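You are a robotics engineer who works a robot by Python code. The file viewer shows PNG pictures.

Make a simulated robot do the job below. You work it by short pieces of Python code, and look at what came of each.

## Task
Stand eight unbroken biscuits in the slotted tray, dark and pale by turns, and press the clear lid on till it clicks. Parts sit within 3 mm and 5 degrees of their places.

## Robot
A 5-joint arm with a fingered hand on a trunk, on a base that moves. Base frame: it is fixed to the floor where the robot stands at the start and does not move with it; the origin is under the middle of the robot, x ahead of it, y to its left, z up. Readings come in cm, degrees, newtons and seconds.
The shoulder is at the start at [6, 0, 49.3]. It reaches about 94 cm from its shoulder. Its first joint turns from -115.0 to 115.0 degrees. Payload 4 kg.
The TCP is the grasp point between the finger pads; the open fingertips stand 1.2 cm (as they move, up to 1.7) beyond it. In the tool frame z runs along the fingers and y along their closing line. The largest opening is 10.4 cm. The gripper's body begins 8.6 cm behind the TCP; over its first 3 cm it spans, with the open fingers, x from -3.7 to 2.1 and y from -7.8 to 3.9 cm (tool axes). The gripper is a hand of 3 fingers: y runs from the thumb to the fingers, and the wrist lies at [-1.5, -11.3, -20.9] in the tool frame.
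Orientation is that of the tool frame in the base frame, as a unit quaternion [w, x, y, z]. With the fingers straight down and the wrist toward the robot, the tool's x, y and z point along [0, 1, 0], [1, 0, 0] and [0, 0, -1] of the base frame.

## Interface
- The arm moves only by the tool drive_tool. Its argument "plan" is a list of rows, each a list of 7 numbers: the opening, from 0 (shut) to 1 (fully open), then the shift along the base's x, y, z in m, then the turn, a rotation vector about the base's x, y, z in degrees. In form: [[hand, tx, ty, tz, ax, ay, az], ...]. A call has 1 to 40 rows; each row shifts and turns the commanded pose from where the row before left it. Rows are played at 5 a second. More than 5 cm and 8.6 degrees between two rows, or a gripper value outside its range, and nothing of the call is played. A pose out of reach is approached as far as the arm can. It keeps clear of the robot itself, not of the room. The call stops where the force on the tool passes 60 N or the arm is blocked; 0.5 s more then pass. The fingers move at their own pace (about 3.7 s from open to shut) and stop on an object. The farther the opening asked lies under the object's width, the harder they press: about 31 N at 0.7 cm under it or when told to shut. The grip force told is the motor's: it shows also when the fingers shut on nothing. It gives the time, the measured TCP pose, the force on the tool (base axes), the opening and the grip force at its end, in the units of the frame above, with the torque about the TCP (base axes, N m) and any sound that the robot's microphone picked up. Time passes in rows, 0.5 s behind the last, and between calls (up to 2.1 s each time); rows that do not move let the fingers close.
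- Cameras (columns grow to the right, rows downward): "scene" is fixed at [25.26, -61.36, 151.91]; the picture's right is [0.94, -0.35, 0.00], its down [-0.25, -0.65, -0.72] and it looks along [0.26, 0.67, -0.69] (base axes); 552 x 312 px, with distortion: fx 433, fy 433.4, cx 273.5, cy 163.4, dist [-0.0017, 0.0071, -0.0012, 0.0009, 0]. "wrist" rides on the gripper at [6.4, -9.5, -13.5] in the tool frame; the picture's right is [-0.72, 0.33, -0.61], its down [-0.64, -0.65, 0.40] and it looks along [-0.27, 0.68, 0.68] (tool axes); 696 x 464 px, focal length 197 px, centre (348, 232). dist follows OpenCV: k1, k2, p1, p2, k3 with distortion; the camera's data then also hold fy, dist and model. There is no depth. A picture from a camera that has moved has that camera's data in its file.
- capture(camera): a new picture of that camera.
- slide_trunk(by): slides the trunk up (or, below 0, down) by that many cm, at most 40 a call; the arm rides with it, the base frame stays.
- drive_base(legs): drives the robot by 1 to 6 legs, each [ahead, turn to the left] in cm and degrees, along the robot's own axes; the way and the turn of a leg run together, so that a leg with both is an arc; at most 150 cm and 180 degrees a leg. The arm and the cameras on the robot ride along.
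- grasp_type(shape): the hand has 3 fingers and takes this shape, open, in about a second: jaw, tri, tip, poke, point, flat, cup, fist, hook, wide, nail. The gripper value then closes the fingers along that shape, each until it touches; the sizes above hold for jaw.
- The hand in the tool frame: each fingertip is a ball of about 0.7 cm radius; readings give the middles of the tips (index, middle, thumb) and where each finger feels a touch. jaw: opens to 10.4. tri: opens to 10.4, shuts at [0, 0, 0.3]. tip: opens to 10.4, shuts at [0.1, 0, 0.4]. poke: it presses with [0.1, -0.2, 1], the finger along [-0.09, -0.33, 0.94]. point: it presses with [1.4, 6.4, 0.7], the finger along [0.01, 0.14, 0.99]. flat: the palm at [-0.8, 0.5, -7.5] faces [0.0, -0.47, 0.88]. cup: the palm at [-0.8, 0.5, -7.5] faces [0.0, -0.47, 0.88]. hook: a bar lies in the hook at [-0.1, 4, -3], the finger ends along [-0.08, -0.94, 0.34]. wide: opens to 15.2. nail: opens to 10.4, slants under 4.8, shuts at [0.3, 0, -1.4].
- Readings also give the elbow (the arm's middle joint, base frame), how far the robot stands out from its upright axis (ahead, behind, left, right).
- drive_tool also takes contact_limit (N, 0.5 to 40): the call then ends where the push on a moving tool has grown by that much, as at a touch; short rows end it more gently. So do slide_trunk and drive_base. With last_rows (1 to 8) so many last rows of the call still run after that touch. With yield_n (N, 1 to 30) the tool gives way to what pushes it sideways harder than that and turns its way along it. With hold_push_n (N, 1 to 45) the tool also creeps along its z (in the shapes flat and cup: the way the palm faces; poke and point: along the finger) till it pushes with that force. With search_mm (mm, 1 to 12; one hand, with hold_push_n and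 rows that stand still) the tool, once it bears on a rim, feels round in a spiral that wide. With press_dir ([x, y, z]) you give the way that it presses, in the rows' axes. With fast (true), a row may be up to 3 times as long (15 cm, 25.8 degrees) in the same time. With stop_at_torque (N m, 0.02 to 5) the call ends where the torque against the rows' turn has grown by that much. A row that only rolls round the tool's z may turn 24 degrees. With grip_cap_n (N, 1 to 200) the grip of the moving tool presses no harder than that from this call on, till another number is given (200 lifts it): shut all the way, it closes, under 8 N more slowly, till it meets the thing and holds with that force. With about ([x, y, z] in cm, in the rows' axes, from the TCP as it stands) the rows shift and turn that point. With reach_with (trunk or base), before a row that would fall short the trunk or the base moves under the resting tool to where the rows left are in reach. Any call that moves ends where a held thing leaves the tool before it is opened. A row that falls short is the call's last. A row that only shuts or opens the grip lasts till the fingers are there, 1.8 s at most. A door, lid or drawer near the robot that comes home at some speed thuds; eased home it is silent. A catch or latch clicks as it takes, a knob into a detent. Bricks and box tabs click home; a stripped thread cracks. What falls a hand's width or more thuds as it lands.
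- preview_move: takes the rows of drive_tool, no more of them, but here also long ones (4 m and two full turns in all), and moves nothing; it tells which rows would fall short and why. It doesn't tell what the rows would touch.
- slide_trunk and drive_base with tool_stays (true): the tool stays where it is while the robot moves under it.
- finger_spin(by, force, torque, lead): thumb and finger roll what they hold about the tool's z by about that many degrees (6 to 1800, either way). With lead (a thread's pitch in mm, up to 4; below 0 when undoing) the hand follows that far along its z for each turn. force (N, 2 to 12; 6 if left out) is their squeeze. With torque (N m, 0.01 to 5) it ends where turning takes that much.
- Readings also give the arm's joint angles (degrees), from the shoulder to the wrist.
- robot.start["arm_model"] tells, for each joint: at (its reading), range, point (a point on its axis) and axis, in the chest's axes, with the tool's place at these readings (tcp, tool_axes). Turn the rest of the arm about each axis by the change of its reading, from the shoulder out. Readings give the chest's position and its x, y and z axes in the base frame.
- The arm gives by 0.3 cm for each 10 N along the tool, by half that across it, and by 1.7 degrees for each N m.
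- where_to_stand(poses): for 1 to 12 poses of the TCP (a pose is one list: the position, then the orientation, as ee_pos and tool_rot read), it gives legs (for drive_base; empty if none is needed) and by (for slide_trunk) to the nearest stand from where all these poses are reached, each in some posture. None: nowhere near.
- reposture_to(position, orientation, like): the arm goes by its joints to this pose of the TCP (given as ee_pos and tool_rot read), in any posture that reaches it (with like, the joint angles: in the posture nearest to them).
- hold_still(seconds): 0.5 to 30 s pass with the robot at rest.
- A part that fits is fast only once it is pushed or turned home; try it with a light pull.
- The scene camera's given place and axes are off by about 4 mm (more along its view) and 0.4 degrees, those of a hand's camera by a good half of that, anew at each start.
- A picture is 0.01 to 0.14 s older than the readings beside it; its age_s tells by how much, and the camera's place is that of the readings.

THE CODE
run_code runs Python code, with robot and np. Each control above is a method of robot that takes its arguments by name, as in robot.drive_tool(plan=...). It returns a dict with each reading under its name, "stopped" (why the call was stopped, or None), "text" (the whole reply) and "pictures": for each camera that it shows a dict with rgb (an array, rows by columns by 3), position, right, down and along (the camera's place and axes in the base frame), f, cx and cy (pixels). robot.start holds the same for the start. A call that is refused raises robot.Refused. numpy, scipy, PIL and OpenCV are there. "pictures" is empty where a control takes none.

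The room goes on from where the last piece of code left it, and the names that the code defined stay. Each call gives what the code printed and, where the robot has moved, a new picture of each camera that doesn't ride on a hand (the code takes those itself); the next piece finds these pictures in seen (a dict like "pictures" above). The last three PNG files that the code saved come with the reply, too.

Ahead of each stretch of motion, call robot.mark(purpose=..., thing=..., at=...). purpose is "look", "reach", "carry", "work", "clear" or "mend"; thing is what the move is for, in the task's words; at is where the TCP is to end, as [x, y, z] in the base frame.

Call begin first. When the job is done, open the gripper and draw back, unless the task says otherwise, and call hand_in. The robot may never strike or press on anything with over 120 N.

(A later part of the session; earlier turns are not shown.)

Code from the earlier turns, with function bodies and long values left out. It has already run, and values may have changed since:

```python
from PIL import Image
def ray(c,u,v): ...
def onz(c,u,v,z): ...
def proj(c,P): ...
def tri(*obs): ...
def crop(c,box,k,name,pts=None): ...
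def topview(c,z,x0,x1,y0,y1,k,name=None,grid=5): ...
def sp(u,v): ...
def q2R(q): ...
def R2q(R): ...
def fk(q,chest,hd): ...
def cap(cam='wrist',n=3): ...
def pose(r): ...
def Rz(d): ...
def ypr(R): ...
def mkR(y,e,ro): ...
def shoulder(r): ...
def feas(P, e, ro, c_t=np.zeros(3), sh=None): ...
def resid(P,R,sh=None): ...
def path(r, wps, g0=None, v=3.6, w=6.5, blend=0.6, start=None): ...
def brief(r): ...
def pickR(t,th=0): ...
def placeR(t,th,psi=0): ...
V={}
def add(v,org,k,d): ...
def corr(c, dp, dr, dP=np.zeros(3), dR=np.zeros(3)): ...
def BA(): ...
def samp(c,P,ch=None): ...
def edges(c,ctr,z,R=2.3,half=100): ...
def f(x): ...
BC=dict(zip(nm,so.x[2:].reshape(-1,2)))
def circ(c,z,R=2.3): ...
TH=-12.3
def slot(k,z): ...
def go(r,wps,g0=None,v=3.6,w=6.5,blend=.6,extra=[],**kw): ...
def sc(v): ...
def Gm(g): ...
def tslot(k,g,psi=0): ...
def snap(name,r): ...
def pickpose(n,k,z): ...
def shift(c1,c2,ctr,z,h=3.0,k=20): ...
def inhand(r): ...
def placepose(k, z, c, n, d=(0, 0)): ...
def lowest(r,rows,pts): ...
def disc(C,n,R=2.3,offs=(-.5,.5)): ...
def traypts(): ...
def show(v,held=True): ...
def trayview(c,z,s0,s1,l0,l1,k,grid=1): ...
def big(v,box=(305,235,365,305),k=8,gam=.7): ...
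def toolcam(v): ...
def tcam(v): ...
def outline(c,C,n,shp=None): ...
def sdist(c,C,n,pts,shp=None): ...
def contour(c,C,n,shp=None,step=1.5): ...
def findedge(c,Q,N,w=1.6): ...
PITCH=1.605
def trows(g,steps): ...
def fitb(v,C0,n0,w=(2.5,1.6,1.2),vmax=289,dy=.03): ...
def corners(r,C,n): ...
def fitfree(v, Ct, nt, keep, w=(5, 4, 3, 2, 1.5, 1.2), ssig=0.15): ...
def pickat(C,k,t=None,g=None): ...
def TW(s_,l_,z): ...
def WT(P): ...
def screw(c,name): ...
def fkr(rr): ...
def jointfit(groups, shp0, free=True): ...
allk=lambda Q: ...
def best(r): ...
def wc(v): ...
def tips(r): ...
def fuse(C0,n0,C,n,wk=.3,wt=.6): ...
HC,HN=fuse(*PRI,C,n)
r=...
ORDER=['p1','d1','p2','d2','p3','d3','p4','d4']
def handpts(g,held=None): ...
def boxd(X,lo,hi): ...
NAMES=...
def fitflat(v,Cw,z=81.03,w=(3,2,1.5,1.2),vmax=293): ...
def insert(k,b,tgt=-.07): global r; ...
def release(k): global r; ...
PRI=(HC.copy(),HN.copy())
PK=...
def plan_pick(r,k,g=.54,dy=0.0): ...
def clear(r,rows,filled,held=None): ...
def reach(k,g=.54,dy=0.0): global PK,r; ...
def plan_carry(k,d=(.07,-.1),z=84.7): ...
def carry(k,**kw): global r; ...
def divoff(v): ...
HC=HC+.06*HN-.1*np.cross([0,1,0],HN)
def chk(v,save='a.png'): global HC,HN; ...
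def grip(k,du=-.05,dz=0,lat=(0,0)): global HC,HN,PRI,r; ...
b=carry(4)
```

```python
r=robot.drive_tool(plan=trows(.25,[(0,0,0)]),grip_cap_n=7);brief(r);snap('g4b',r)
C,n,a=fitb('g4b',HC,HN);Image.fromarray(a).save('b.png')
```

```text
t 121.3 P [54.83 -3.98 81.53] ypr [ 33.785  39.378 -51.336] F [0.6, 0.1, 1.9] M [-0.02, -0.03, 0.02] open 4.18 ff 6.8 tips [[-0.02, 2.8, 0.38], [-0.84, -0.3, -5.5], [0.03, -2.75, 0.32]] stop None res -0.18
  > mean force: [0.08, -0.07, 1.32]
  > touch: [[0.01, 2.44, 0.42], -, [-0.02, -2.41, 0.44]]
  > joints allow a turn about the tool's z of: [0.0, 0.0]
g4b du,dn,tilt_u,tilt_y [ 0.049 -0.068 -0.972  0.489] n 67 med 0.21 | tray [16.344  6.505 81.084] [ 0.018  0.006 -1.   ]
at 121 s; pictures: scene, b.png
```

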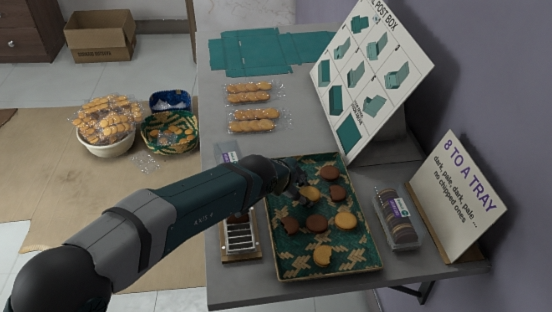

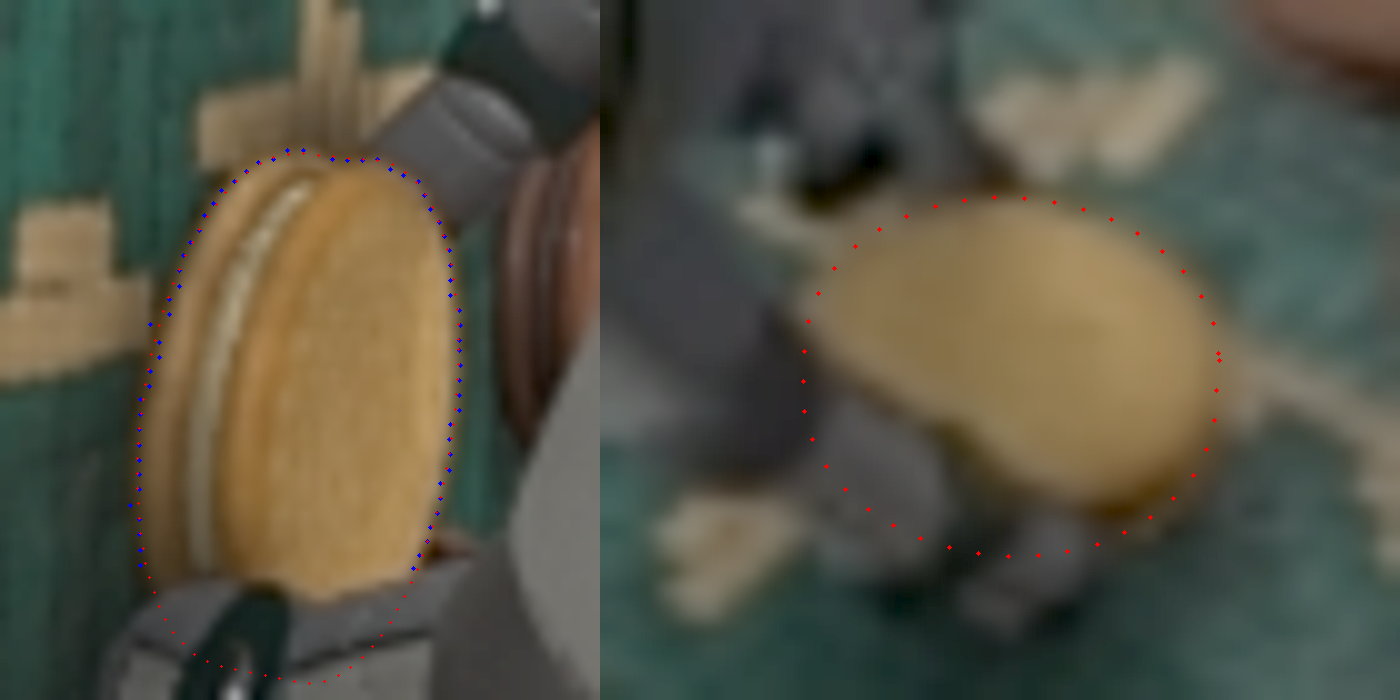

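```python
_trows,_path=trows,path
def fixg(rows):return [[.25 if abs(q[0]-.3)<1e-6 else q[0]]+list(q[1:]) for q in rows]
def trows(*a,**k):return fixg(_trows(*a,**k))
def path(*a,**k):return fixg(_path(*a,**k))
HC=HC+[0,.045,0];PRI=(HC.copy(),HN.copy())
b=carry(4,d=(.05,-.05))
```

```text
psi -0.08592477355879125
[[ 3.4  4.8  6.1  6.9  7.8  8.3  7.9  7.2  6.5  5.8  5.   4.1  3.2  2.6  2.2  1.9  1.5  1.3  1.   0.7  0.5]
 [ 5.5  7.   8.4  9.3  9.2  8.8  8.1  7.4  6.7  6.1  5.5  4.9  4.4  4.   3.5  3.2  3.1  2.9  2.1  1.2  0.7]
 [ 7.6  8.5  9.4 10.   9.7  9.5  9.4  9.5  9.7 10.1 10.3 10.4 10.5 10.7 10.9 11.  11.2 11.4 11.1 10.8 10.6]
 [-0.8  0.7  1.8  2.2  2.5  2.7  3.   3.3  3.5  3.8  3.9  3.8  3.6  3.5  3.7  4.1  4.7  5.2  5.   4.4  4.1]]
t 126.6 P [37.38 -8.39 84.95] ypr [33.952 28.881 64.922] F [-0.5, -0.4, 0.2] M [0.0, -0.01, 0.02] open 3.98 ff 7.0 tips [[-0.02, 2.8, 0.38], [-0.96, -0.17, -5.77], [0.03, -2.75, 0.32]] stop None res 0.08
  > touch: [[-0.07, 2.33, 0.53], -, [-0.06, -2.09, 0.32]]
  > joints allow a turn about the tool's z of: [0.0, 0.0]
c4 du,dn,tilt_u,tilt_y [-0.069  0.033 -1.206  1.489] n 61 med 0.31 | tray [ 0.002 -0.95  84.483] [ 0.022  0.999 -0.027]
  div {4: (0.02, 0.2), 8: (0.04, 0.32)} o 0.02399525834793918 bottom raw [ 0.    -1.036 82.204] fused [ 0.001 -1.041 82.241] tips [ 2.745 -1.308 84.725 -2.805 -1.318 84.772]
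slot at -0.8025 error -0.23864084085615178
[(array([ 0.009, -0.043,  0.   ]), np.float64(0.1479394181241667)), (array([ 0.007, -0.009,  0.   ]), np.float64(0.17724724060121402))]
at 127 s; pictures: scene, a.png, b.png
```

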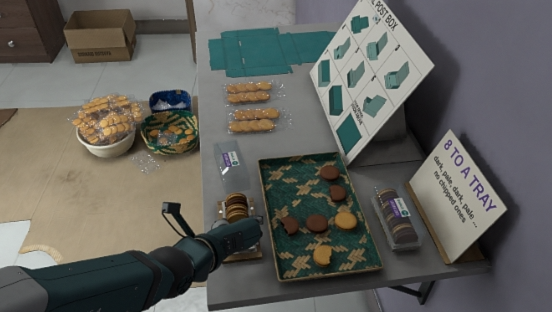

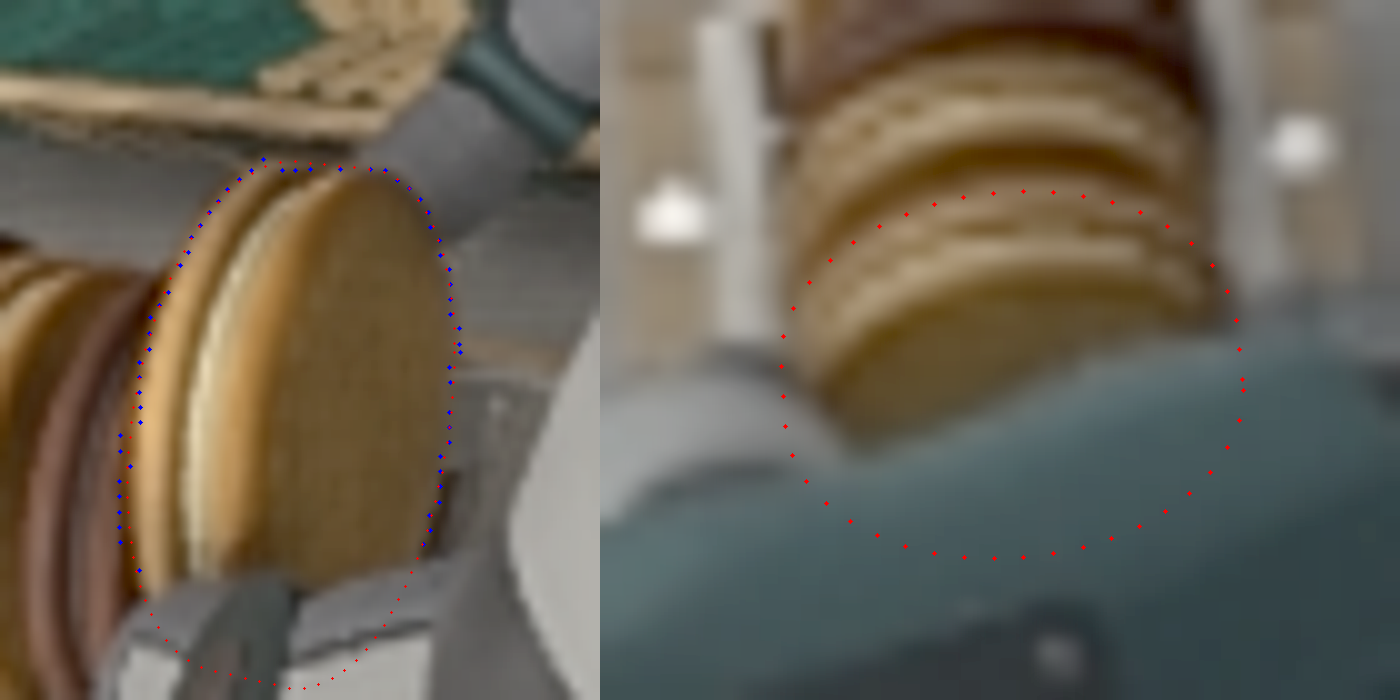

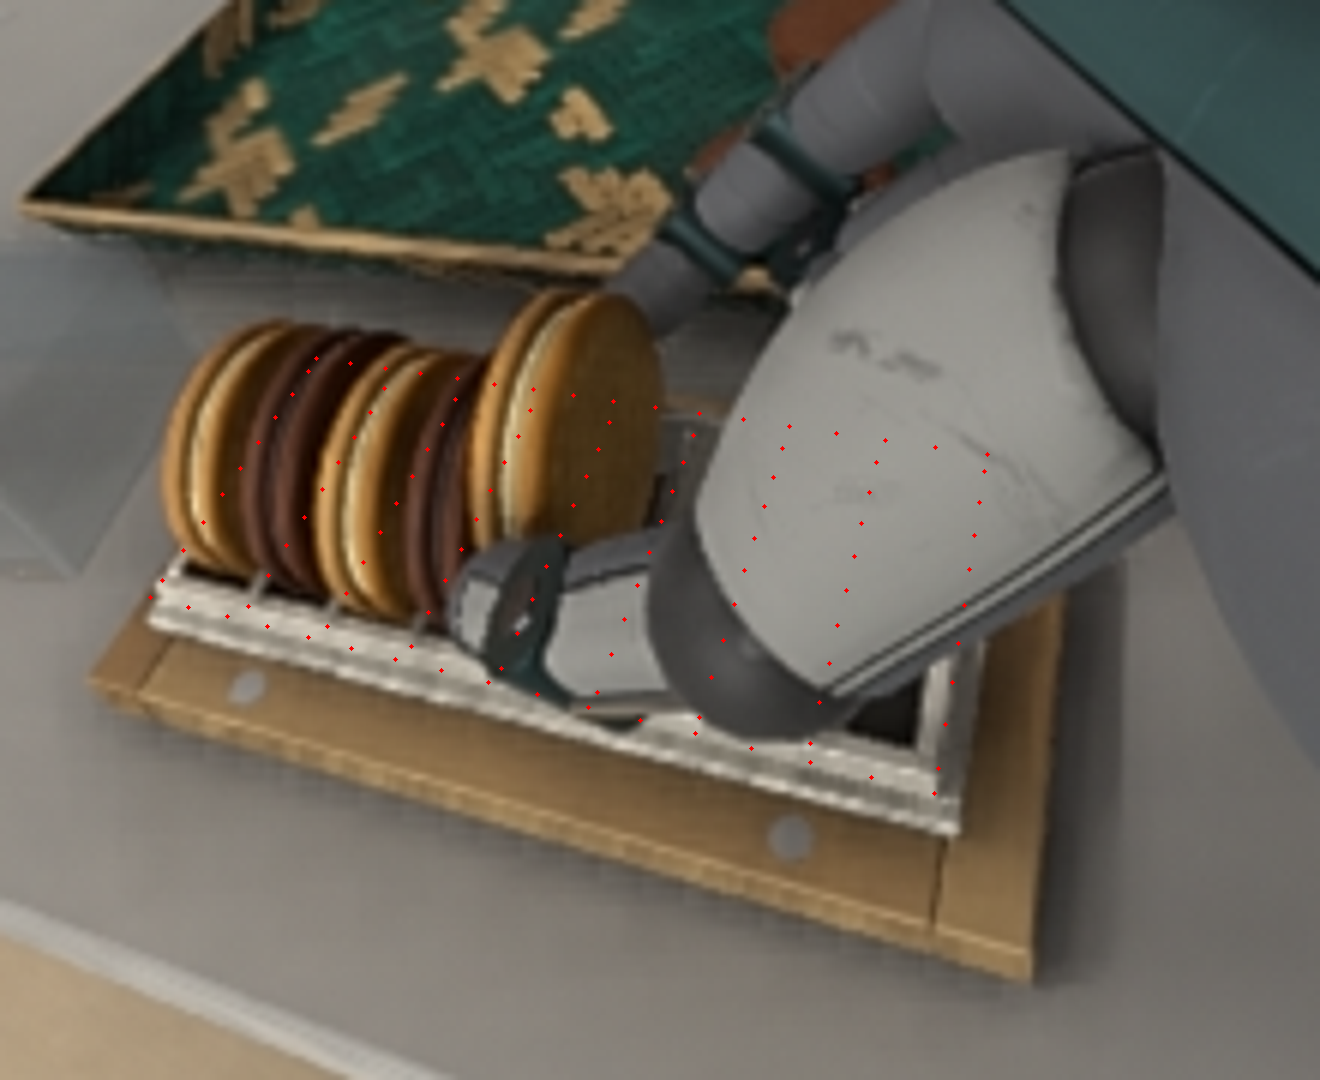

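```python
if insert(4,b,tgt=-.06):release(4)
```

```text
t 129.1 P [37.59 -8.38 83.33] ypr [33.952 28.881 64.922] F [-0.3, -0.4, 0.9] M [0.02, 0.01, -0.02] open 4.11 ff 7.1 tips [[-0.02, 2.8, 0.38], [-0.89, -0.41, -5.77], [0.03, -2.75, 0.32]] stop None res -0.09
  > touch: [[0.02, 2.26, 0.41], -, [-0.13, -2.21, 0.33]]
  > joints allow a turn about the tool's z of: [0.0, 0.0]
centre [ 0.093 -0.82  82.832] tips [ 2.837 -1.134 83.036 -2.714 -1.144 83.084]
i4 du,dn,tilt_u,tilt_y [-0.008  0.025  0.053 -0.003] n 59 med 0.24 | tray [ 0.093 -0.795 82.823] [ 0.015  1.    -0.02 ]
t 130.2 P [37.6  -8.37 83.32] ypr [33.952 28.881 64.922] F [0.4, -0.1, 0.4] M [-0.01, 0.0, 0.0] open 5.38 ff 0.0 tips [[-0.01, 3.38, 0.41], [-0.89, -0.3, -4.9], [0.0, -3.57, 0.32]] stop None res -0.09
  > mean force: [0.09, -0.01, 0.14]
  > joints allow a turn about the tool's z of: [0.0, 0.0]
at 130 s; pictures: scene, a.png, b.png
```

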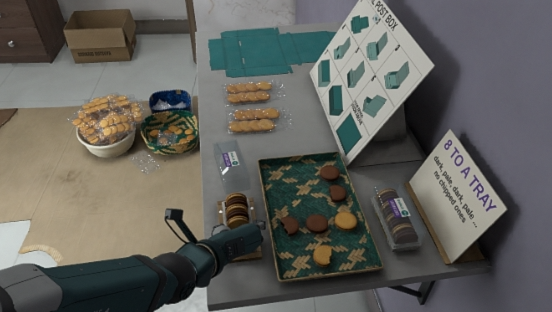

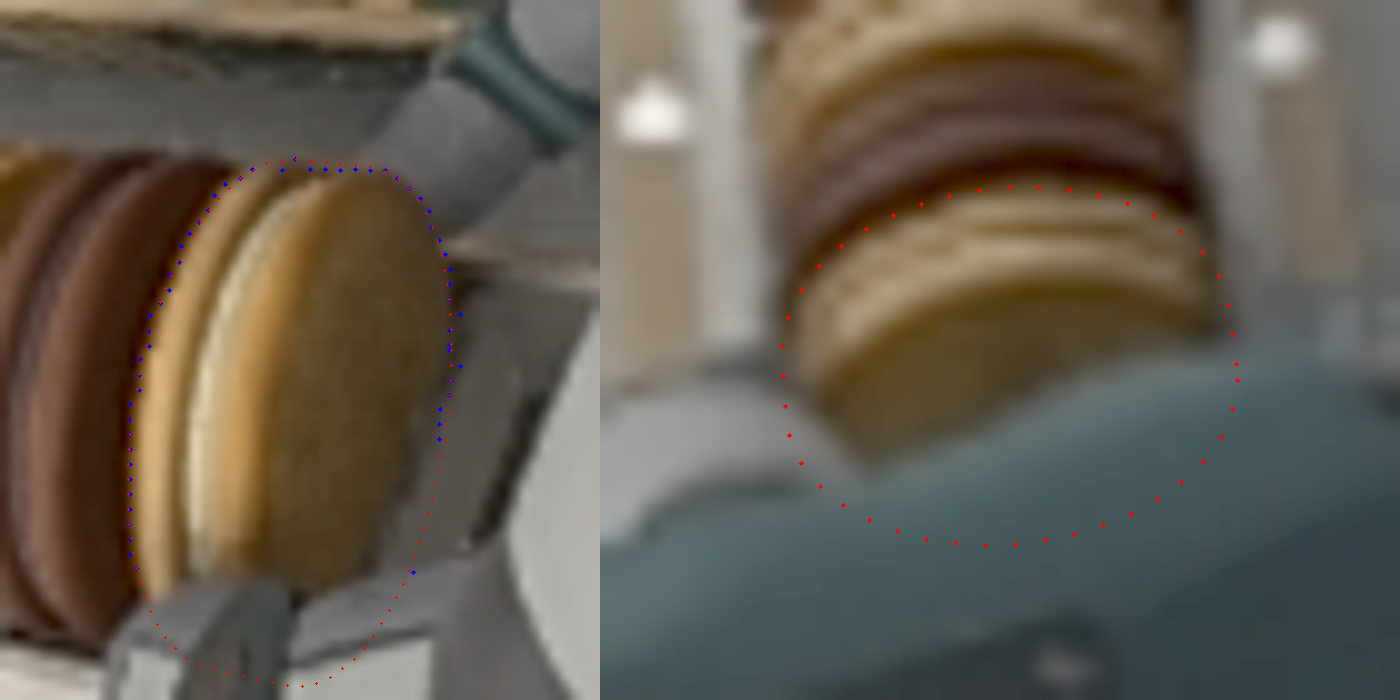

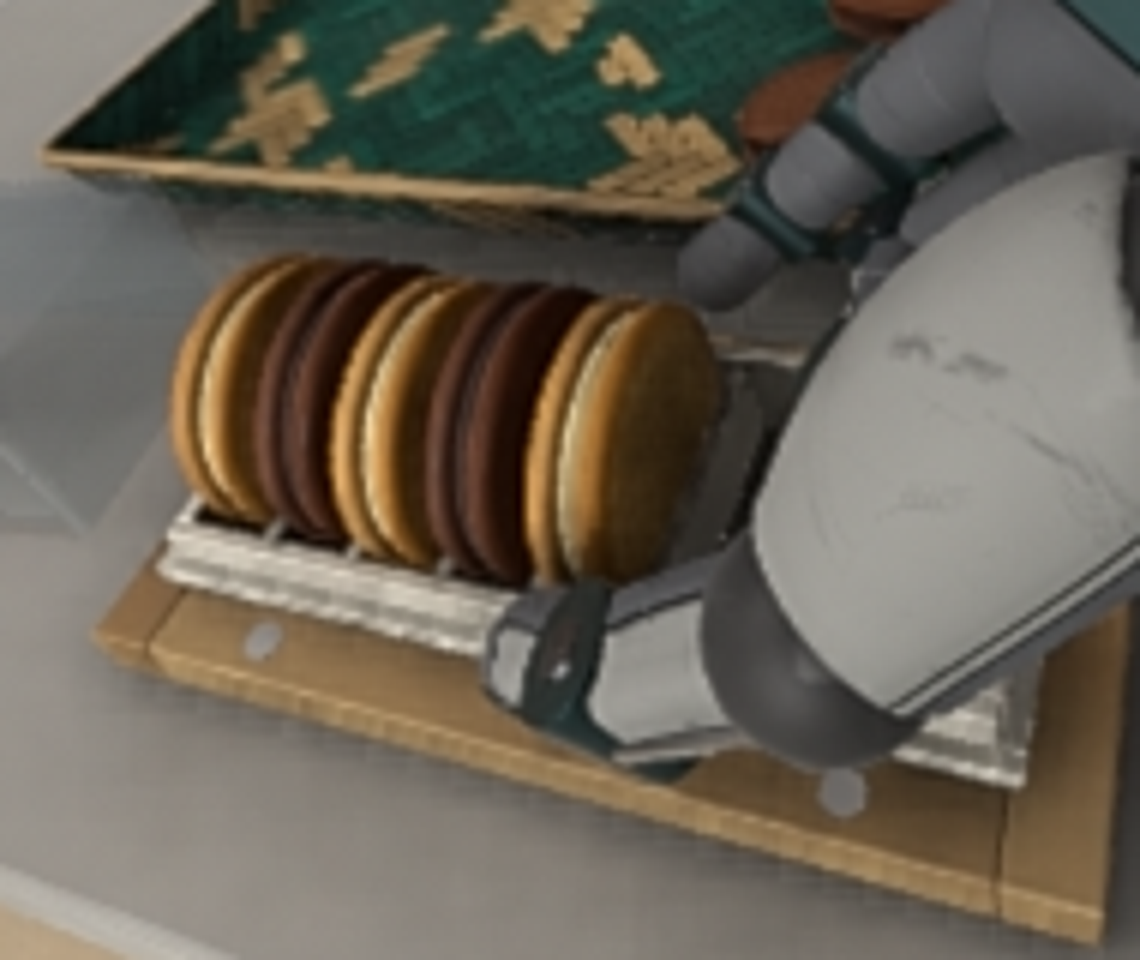

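```python
for n_ in('d3','p4','d4'):BC[n_]=BC[n_]+[.05,-.08]
xb=reach(5,.53,0)
```

```text
[[ 0.4  1.1  2.   1.8  1.4  1.3  1.5  1.9  2.6  3.4  4.4  5.3  6.3  7.1  7.6  8.1  8.4  8.3  7.9  7.5  7.2  7.1  6.9  6.8  6.8]
 [ 0.9  2.3  3.6  3.9  3.7  3.6  3.5  3.4  3.4  3.7  4.2  4.8  5.6  6.5  7.4  7.9  8.5  7.9  7.   6.2  5.7  5.3  5.   4.8  4.7]
 [10.7 11.2 11.8 12.1 12.  12.  12.  12.1 12.2 12.4 12.5 12.6 12.5 12.5 12.3 12.2 12.2 12.2 12.1 11.6 11.4 11.3 11.2 11.1 11.1]
 [ 2.6  3.6  4.7  5.   5.1  5.3  5.5  5.2  4.4  3.8  3.4  3.1  2.7  2.4  2.2  2.   1.8  1.6  0.9 -0.  -0.5 -0.9 -0.9 -0.9 -0.9]]
t 135.4 P [ 52.96 -11.89  81.46] ypr [ 29.136  37.642 -54.296] F [0.2, 1.7, 1.3] M [-0.07, 0.0, -0.05] open 5.51 ff 0.1 tips [[0.06, 3.53, 0.38], [-0.88, -0.26, -4.82], [0.0, -3.57, 0.32]] stop None res -0.14
  > touch: [-, -, [0.36, -4.07, 1.14]]
  > joints allow a turn about the tool's z of: [0.0, 0.0]
flat fit [ 52.934 -12.095] vs [ 53.28  -12.032] n 69 | biscuit from tips: u 0.14 y -0.22 (map: u -0.16 y -0.04), tips z [81.183 81.253]
at 135 s; pictures: scene, a.png
```

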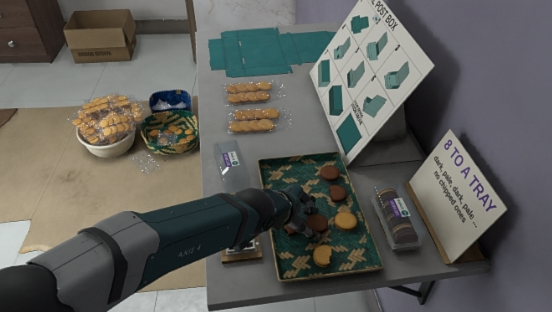

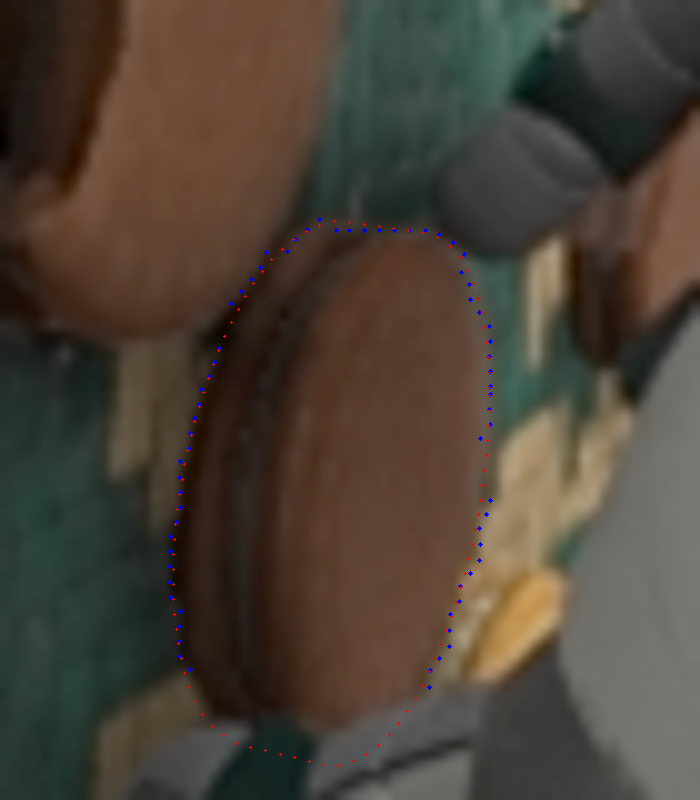

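```python
grip(5,du=-.02);b=carry(5,d=(.07,-.02))
```

```text
t 136.7 P [ 52.95 -11.89  81.43] ypr [ 29.136  37.642 -54.296] F [0.0, 0.3, 1.6] M [-0.03, -0.03, 0.01] open 4.03 ff 6.9 tips [[0.02, 2.6, 0.4], [-0.9, -0.37, -5.4], [-0.11, -2.95, 0.27]] stop None res -0.14
  > mean force: [0.01, -0.01, 1.39]
  > touch: [[-0.06, 2.25, 0.36], -, [-0.05, -2.52, 0.38]]
  > joints allow a turn about the tool's z of: [0.0, 0.0]
n-offset 0.432069982764915 tips z [81.136 81.312]
(array([ 0.153, -0.155,  0.642]), array([ 0.642, -0.001,  0.766]))
g5 du,dn,tilt_u,tilt_y [ 0.112 -0.116 -1.807  0.066] n 62 med 0.31 | tray [15.998 -1.777 80.979] [ 0.031 -0.003 -1.   ]
psi -0.9800462949989016
[[ 7.1  7.8  8.5  8.6  8.3  8.   7.5  6.7  6.   5.1  4.2  3.3  2.6  2.1  1.8  1.5  1.3  1.1  0.7  0.5]
 [ 5.4  6.8  8.   8.7  8.3  7.9  7.   6.3  5.4  4.8  4.1  3.6  3.3  2.7  2.3  2.2  2.1  1.7  1.1  0.7]
 [11.3 11.9 12.6 12.6 12.6 12.7 12.8 12.6 12.5 12.4 12.4 12.4 12.5 12.6 12.8 12.9 13.  12.8 12.4 12.2]
 [-0.9  0.5  1.7  2.   2.2  2.3  2.5  2.7  2.9  3.1  3.1  2.9  2.8  2.9  3.3  3.8  4.4  4.5  4.1  3.9]]
t 141.8 P [ 37.6  -10.03  85.08] ypr [32.761 30.402 62.151] F [0.1, 0.6, -0.9] M [-0.01, -0.01, -0.04] open 4.18 ff 6.5 tips [[-0.03, 2.69, 0.38], [-0.91, -0.35, -5.53], [-0.01, -2.99, 0.39]] stop None res -0.47
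  > touch: [[0.1, 2.2, 0.44], -, [-0.09, -2.37, 0.25]]
  > joints allow a turn about the tool's z of: [0.0, 0.0]
c5 du,dn,tilt_u,tilt_y [ 0.129 -0.029 -1.098  0.681] n 61 med 0.22 | tray [ 0.25  -2.411 84.894] [ 0.009  1.    -0.024]
  div {4: (0.17, 0.3)} o 0.007046738703381655 bottom raw [ 0.249 -2.473 82.615] fused [ 0.25  -2.429 82.551] tips [ 3.061 -2.703 84.844 -2.618 -2.691 84.753]
slot at -2.4074999999999998 error -0.021498757868084972
[(array([ 0.068, -0.045,  0.   ]), np.float64(0.15078381241632197)), (array([ 0.068, -0.041,  0.   ]), np.float64(0.17506366605934573))]
at 142 s; pictures: scene, a.png, b.png
```

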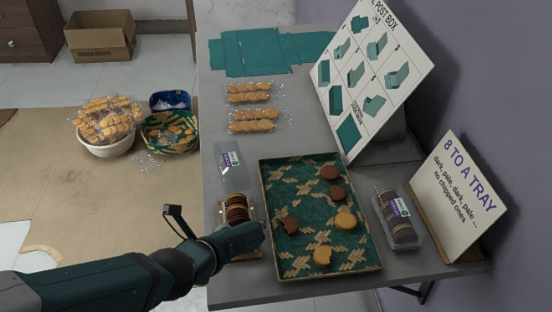

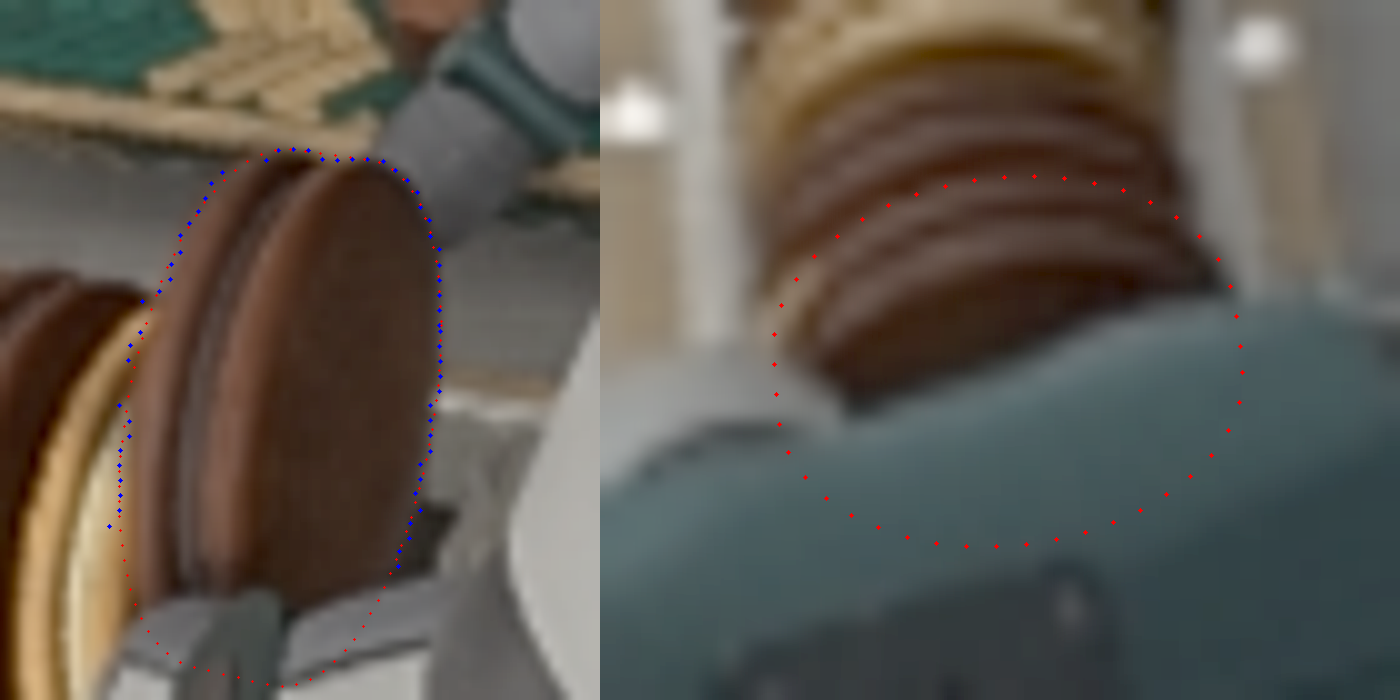

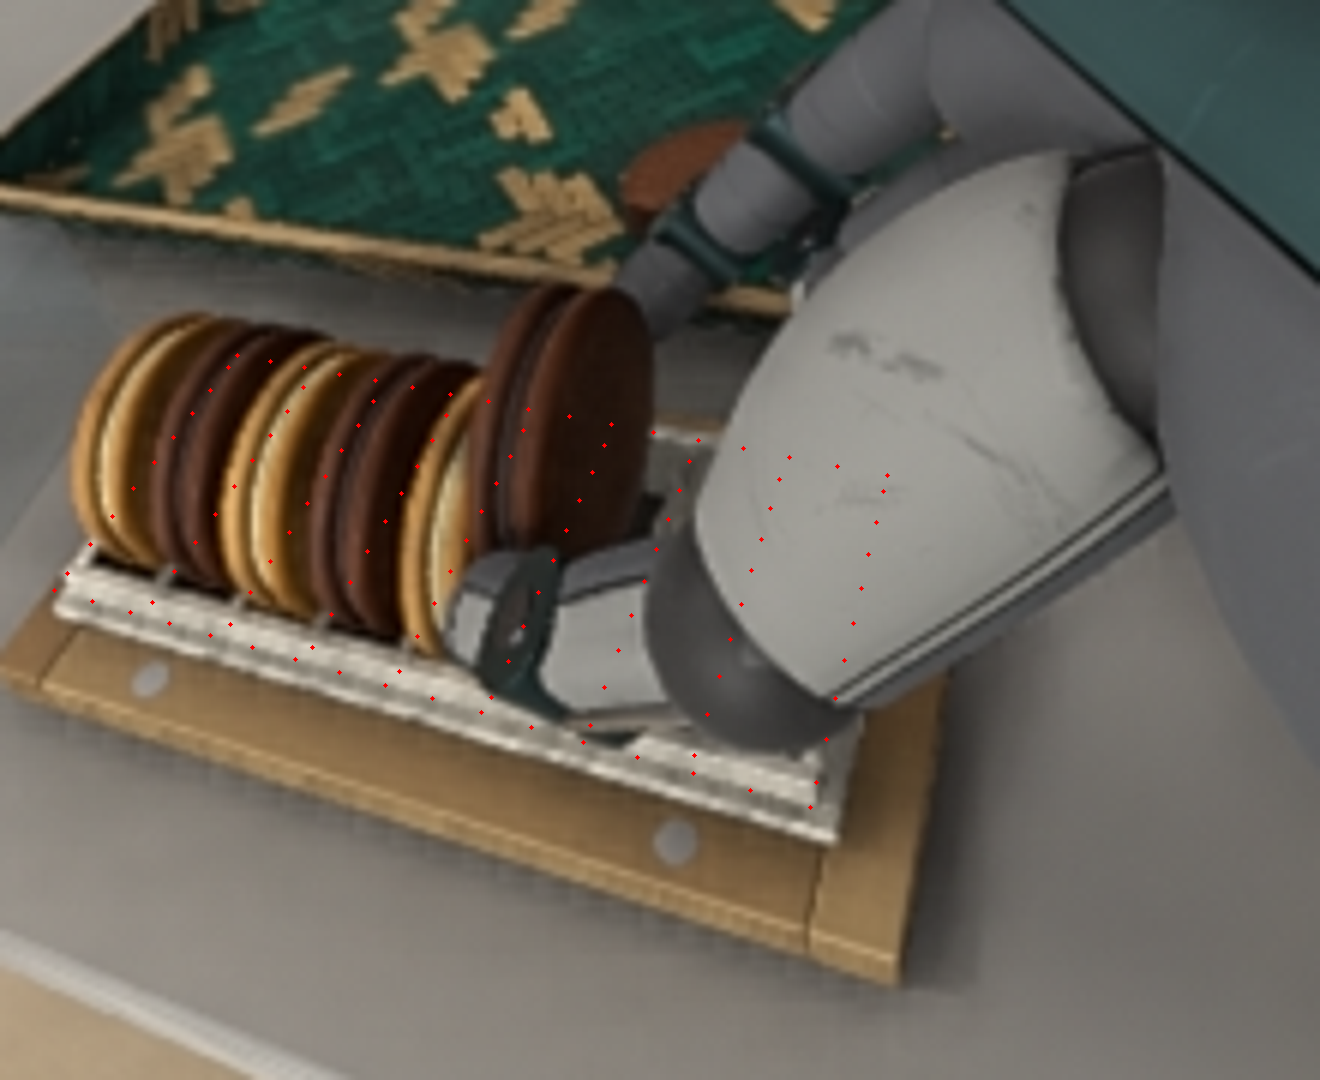

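```python
if insert(5,b,tgt=-.04):release(5)
```

```text
t 144.2 P [37.4  -9.86 83.09] ypr [32.761 30.402 62.151] F [1.6, -0.6, 0.7] M [0.0, 0.0, 0.01] open 3.79 ff 3.1 tips [[0.02, 2.73, 0.43], [-0.91, -0.35, -5.53], [-0.01, -2.99, 0.39]] stop None res -0.05
  > touch: [[0.06, 2.15, 0.42], -, [-0.09, -2.6, 0.41]]
  > joints allow a turn about the tool's z of: [0.0, 0.0]
centre [ 0.076 -2.369 82.893] tips [ 2.926 -2.613 82.91  -2.793 -2.674 82.819]
i5 du,dn,tilt_u,tilt_y [-0.051  0.006 -2.072 -0.825] n 51 med 0.19 | tray [ 0.097 -2.364 82.842] [-0.009  0.998 -0.055]
t 145.3 P [37.41 -9.87 83.06] ypr [32.761 30.402 62.151] F [0.6, 0.5, 0.8] M [-0.01, 0.01, 0.01] open 5.5 ff 0.0 tips [[-0.03, 3.46, 0.45], [-0.93, -0.44, -4.75], [-0.05, -3.52, 0.26]] stop None res -0.08
  > mean force: [-0.02, -0.39, -0.02]
  > joints allow a turn about the tool's z of: [0.0, 0.0]
at 145 s; pictures: scene, a.png, b.png
```

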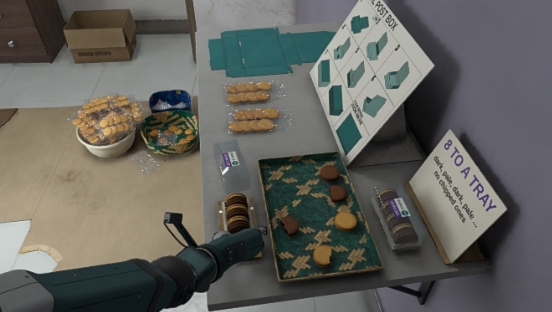

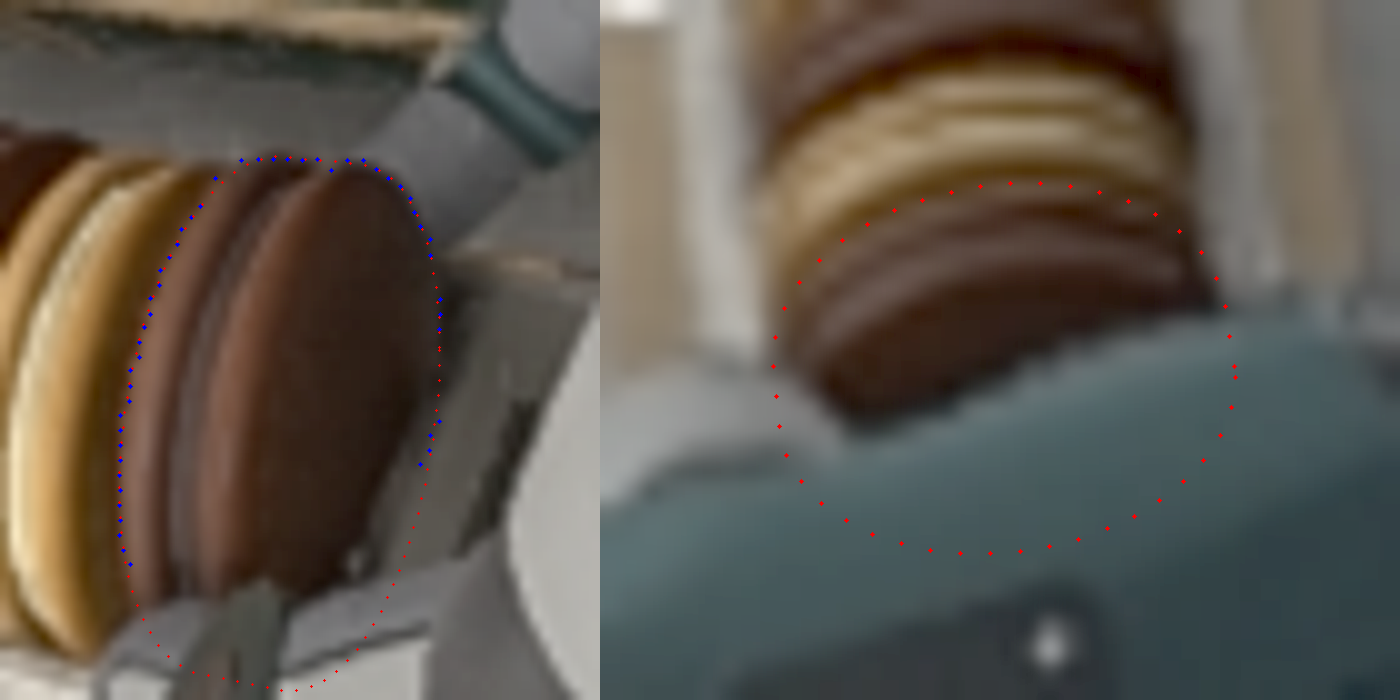

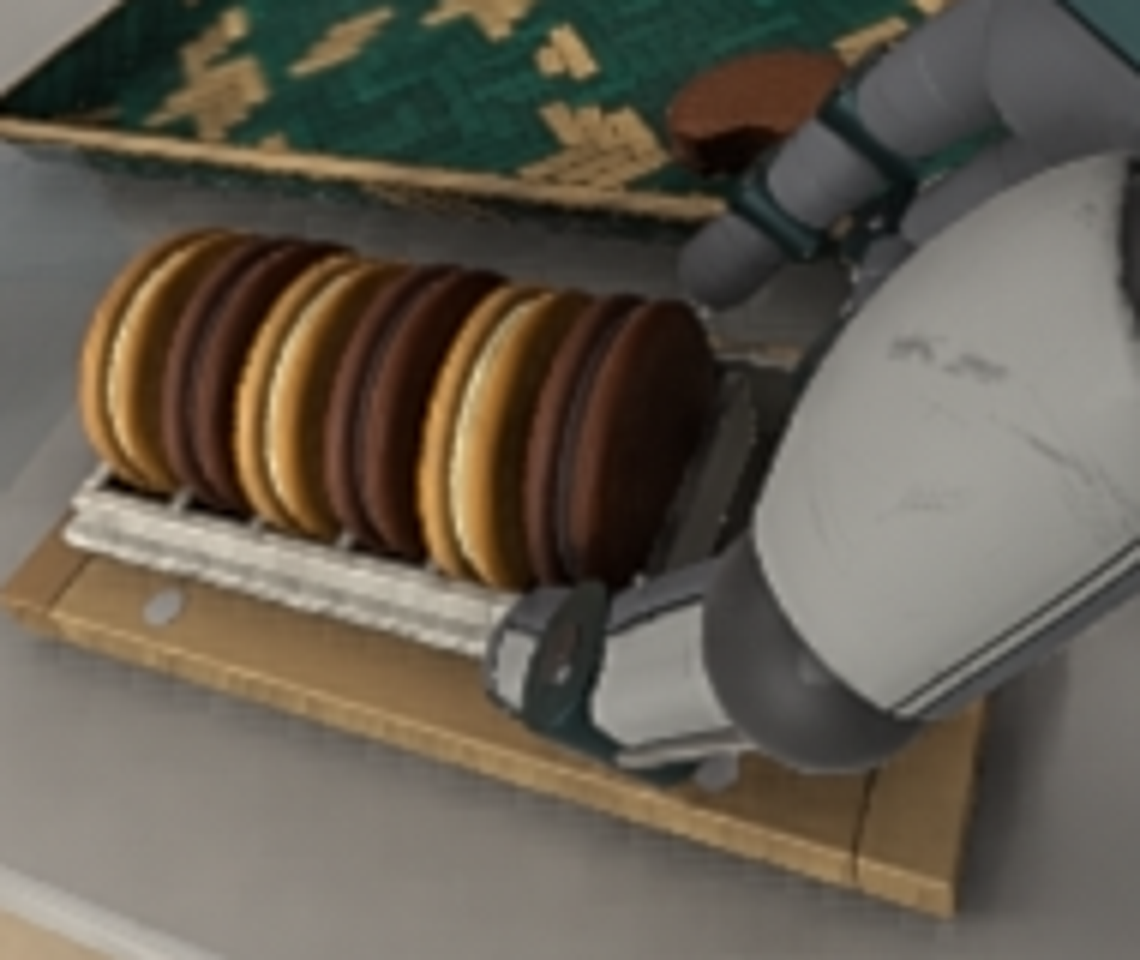

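```python
for n_ in('p4','d4'):BC[n_]=BC[n_]+[-.06,0]
xb=reach(6,.53,0)
```

```text
[[ 0.2  0.9  1.7  1.4  1.   1.1  1.7  2.7  3.9  5.3  6.7  7.9  9.   8.8  8.1  7.6  7.4  7.5  7.3  6.9  6.7  6.5  6.3  6.2  6.2]
 [ 0.6  2.1  3.4  3.7  3.6  3.4  3.4  3.6  4.3  5.3  6.6  7.7  8.9  9.9  9.8  8.9  8.1  7.5  6.8  6.   5.6  5.3  5.   4.8  4.7]
 [12.3 12.7 13.3 13.5 13.5 13.5 13.7 13.9 14.2 14.7 15.1 15.4 15.7 15.9 16.1 16.2 16.1 16.  15.8 15.5 15.4 15.3 15.2 15.1 15.1]
 [ 2.4  3.4  4.4  4.7  4.9  5.2  4.8  3.9  3.5  3.5  3.4  3.1  2.7  2.4  2.2  2.   1.8  1.6  0.9 -0.  -0.5 -0.9 -0.9 -0.9 -0.9]]
Traceback (most recent call last):
  File "code69", line 3, in <module>
    xb=reach(6,.53,0)
  File "code58", line 19, in reach
    assert clear(r,path(r,wps,v=2,w=7.5,start=best(r))+ex,k)[:3].min()>.25
           ^^^^^^^^^^^^^^^^^^^^^^^^^^^^^^^^^^^^^^^^^^^^^^^^^^^^^^^^^^^^^^^
AssertionError
at 145 s; pictures: none, as the robot has not moved
```

```python
for n_ in('p4','d4'):print(n_,shift(sc('19'),sc('r5'),BC[n_],81.5))
_clear=clear
def reach(k,g=.54,dy=0.0):
    global r,PK
    wps,PK=plan_pick(r,k,g,dy);ex=trows(g,[(0,0,-.4),(0,0,-.35),(0,0,-.2),(0,0,-.1)])
    assert clear(r,path(r,wps,v=2,w=7.5,start=best(r))+ex,k)[:3].min()>.12
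    robot.mark(purpose='reach',thing=NAMES[k],at=[float(a) for a in PK[0]])
    r=go(r,wps,g0=.52,v=2,w=7.5,extra=ex);snap('a%d'%k,r)
    return fitflat('a%d'%k,BC[ORDER[k]]+[.0,-.07])
for n_ in('p4','d4'):BC[n_]=BC[n_]+shift(sc('19'),sc('r5'),BC[n_],81.5)[0]
xb=reach(6,.53,0)
```

```text
p4 (array([0., 0.]), 0.99)
d4 (array([0., 0.]), 0.98)
[[ 0.2  0.9  1.7  1.4  1.   1.1  1.7  2.7  3.9  5.3  6.7  7.9  9.   8.8  8.1  7.6  7.4  7.5  7.3  6.9  6.7  6.5  6.3  6.2  6.2]
 [ 0.6  2.1  3.4  3.7  3.6  3.4  3.4  3.6  4.3  5.3  6.6  7.7  8.9  9.9  9.8  8.9  8.1  7.5  6.8  6.   5.6  5.3  5.   4.8  4.7]
 [12.3 12.7 13.3 13.5 13.5 13.5 13.7 13.9 14.2 14.7 15.1 15.4 15.7 15.9 16.1 16.2 16.1 16.  15.8 15.5 15.4 15.3 15.2 15.1 15.1]
 [ 2.4  3.4  4.4  4.7  4.9  5.2  4.8  3.9  3.5  3.5  3.4  3.1  2.7  2.4  2.2  2.   1.8  1.6  0.9 -0.  -0.5 -0.9 -0.9 -0.9 -0.9]]
t 151.1 P [ 58.9  -13.4   81.49] ypr [ 25.879  36.118 -56.371] F [0.0, 0.5, 0.1] M [-0.01, 0.02, -0.02] open 5.61 ff 0.2 tips [[-0.03, 3.46, 0.45], [-0.81, -0.26, -4.82], [-0.02, -3.53, 0.34]] stop None res -0.16
  > joints allow a turn about the tool's z of: [0.0, 0.0]
flat fit [ 58.803 -13.585] vs [ 59.152 -13.564] n 70 | biscuit from tips: u 0.27 y -0.24 (map: u -0.04 y -0.09), tips z [81.228 81.29 ]
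at 151 s; pictures: scene, a.png
```

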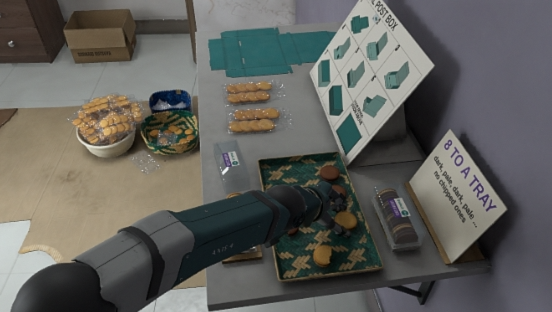

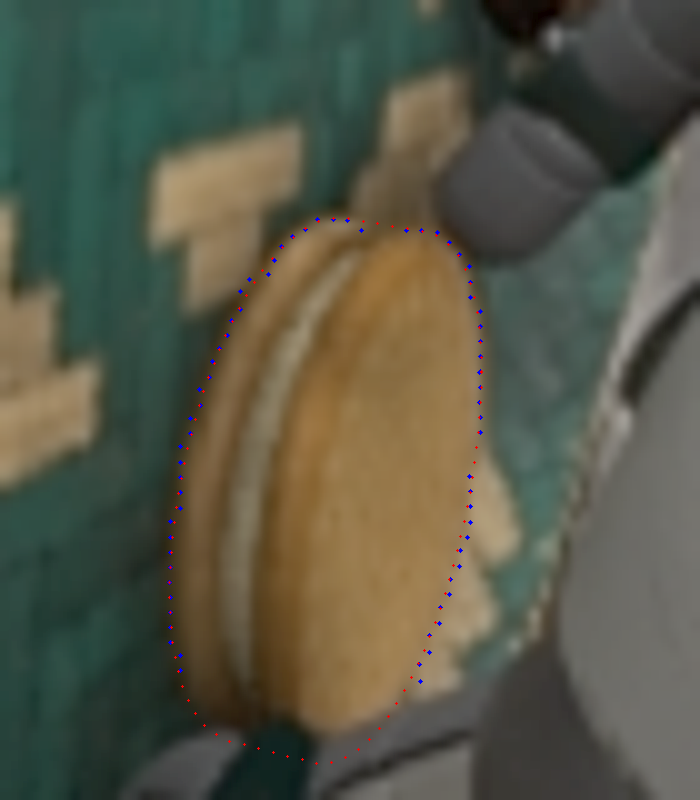

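```python
grip(6,du=0,dz=-.07,lat=(-.18,-.03));b=carry(6,d=(.03,-.03))
```

```text
t 152.6 P [ 58.68 -13.34  81.56] ypr [ 25.918  36.203 -56.291] F [0.5, -0.6, -0.4] M [0.0, 0.01, 0.03] open 3.81 ff 7.2 tips [[-0.02, 2.75, 0.37], [-0.84, -0.28, -5.44], [0.0, -2.9, 0.33]] stop None res -0.06
  > mean force: [-0.07, 0.0, 0.0]
  > touch: [[0.02, 2.22, 0.53], -, [-0.05, -2.33, 0.41]]
  > joints allow a turn about the tool's z of: [0.0, 0.0]
n-offset 0.5416732093569294 tips z [81.307 81.311]
(array([ 0.197, -0.056,  0.618]), array([ 0.672, -0.002,  0.74 ]))
g6 du,dn,tilt_u,tilt_y [-0.152 -0.045 -1.261 -0.159] n 61 med 0.22 | tray [22.127 -1.97  81.017] [ 0.021 -0.007 -1.   ]
Traceback (most recent call last):
  File "code71", line 2, in <module>
    grip(6,du=0,dz=-.07,lat=(-.18,-.03));b=carry(6,d=(.03,-.03))
    ~~~~^^^^^^^^^^^^^^^^^^^^^^^^^^^^^^^^
  File "code61", line 17, in grip
    assert 3.85<r['opening']<4.5 and r['finger_force']>4.5
           ^^^^^^^^^^^^^^^^^^^^^^^^^^^^^^^^^^^^^^^^^^^^^^^
AssertionError
at 153 s; pictures: scene, b.png
```

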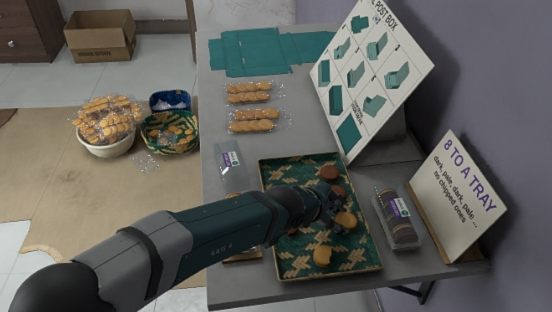

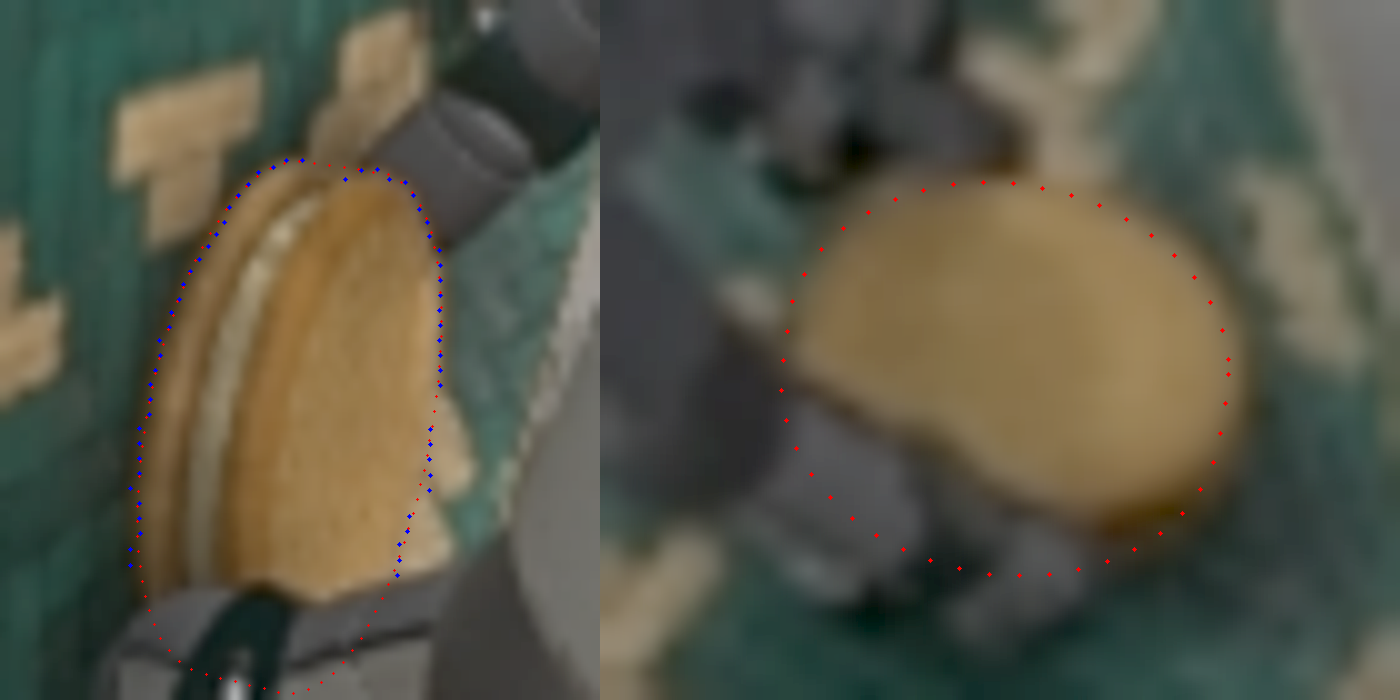

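```python
HC=HC-.17*np.cross([0,1,0],HN)-.02*HN;PRI=(HC.copy(),HN.copy())
b=carry(6,d=(.03,-.03))
```

```text
psi -1.0694502853677146
[[ 6.5  7.2  7.7  7.6  7.8  8.3  9.   9.4  8.4  7.3  5.9  4.6  3.4  2.5  1.9  1.5  1.3  1.1  0.7  0.5]
 [ 5.3  6.6  7.7  8.3  9.   9.9 10.3  9.4  8.2  7.   5.8  4.7  3.8  3.3  2.6  2.2  2.1  1.7  1.1  0.7]
 [15.2 15.7 16.  16.2 16.3 16.3 15.9 15.3 14.8 14.5 14.2 14.  14.  14.1 14.2 14.3 14.5 14.4 14.  13.8]
 [-0.8  0.6  1.8  2.1  2.2  2.4  2.5  2.7  2.9  3.1  3.   2.8  2.6  2.5  2.7  3.3  4.2  4.6  4.3  4.1]]
t 158.1 P [ 36.95 -11.39  84.99] ypr [31.721 31.436 60.084] F [-0.5, -0.3, 0.2] M [-0.01, 0.0, 0.0] open 3.81 ff 6.7 tips [[0.02, 2.67, 0.35], [-0.82, -0.18, -5.85], [0.0, -2.9, 0.33]] stop None res -0.16
  > touch: [[-0.13, 2.23, 0.35], -, [-0.15, -2.31, 0.48]]
  > joints allow a turn about the tool's z of: [0.0, 0.0]
c6 du,dn,tilt_u,tilt_y [-0.052  0.017 -1.783  0.612] n 62 med 0.17 | tray [ 0.05  -3.963 84.526] [ 0.006  0.999 -0.033]
  div {5: (0.23, 0.26), 6: (-0.09, 0.22)} o 0.13983614846629905 bottom raw [ 0.049 -4.177 82.247] fused [ 0.049 -4.168 82.274] tips [ 2.798 -4.409 84.869 -2.77  -4.453 84.723]
slot at -4.0125 error -0.15585951112791374
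[(array([0.049, 0.096, 0.   ]), np.float64(0.14568832189748074)), (array([0.044, 0.083, 0.   ]), np.float64(0.16119424899185675))]
at 158 s; pictures: scene, a.png, b.png
```

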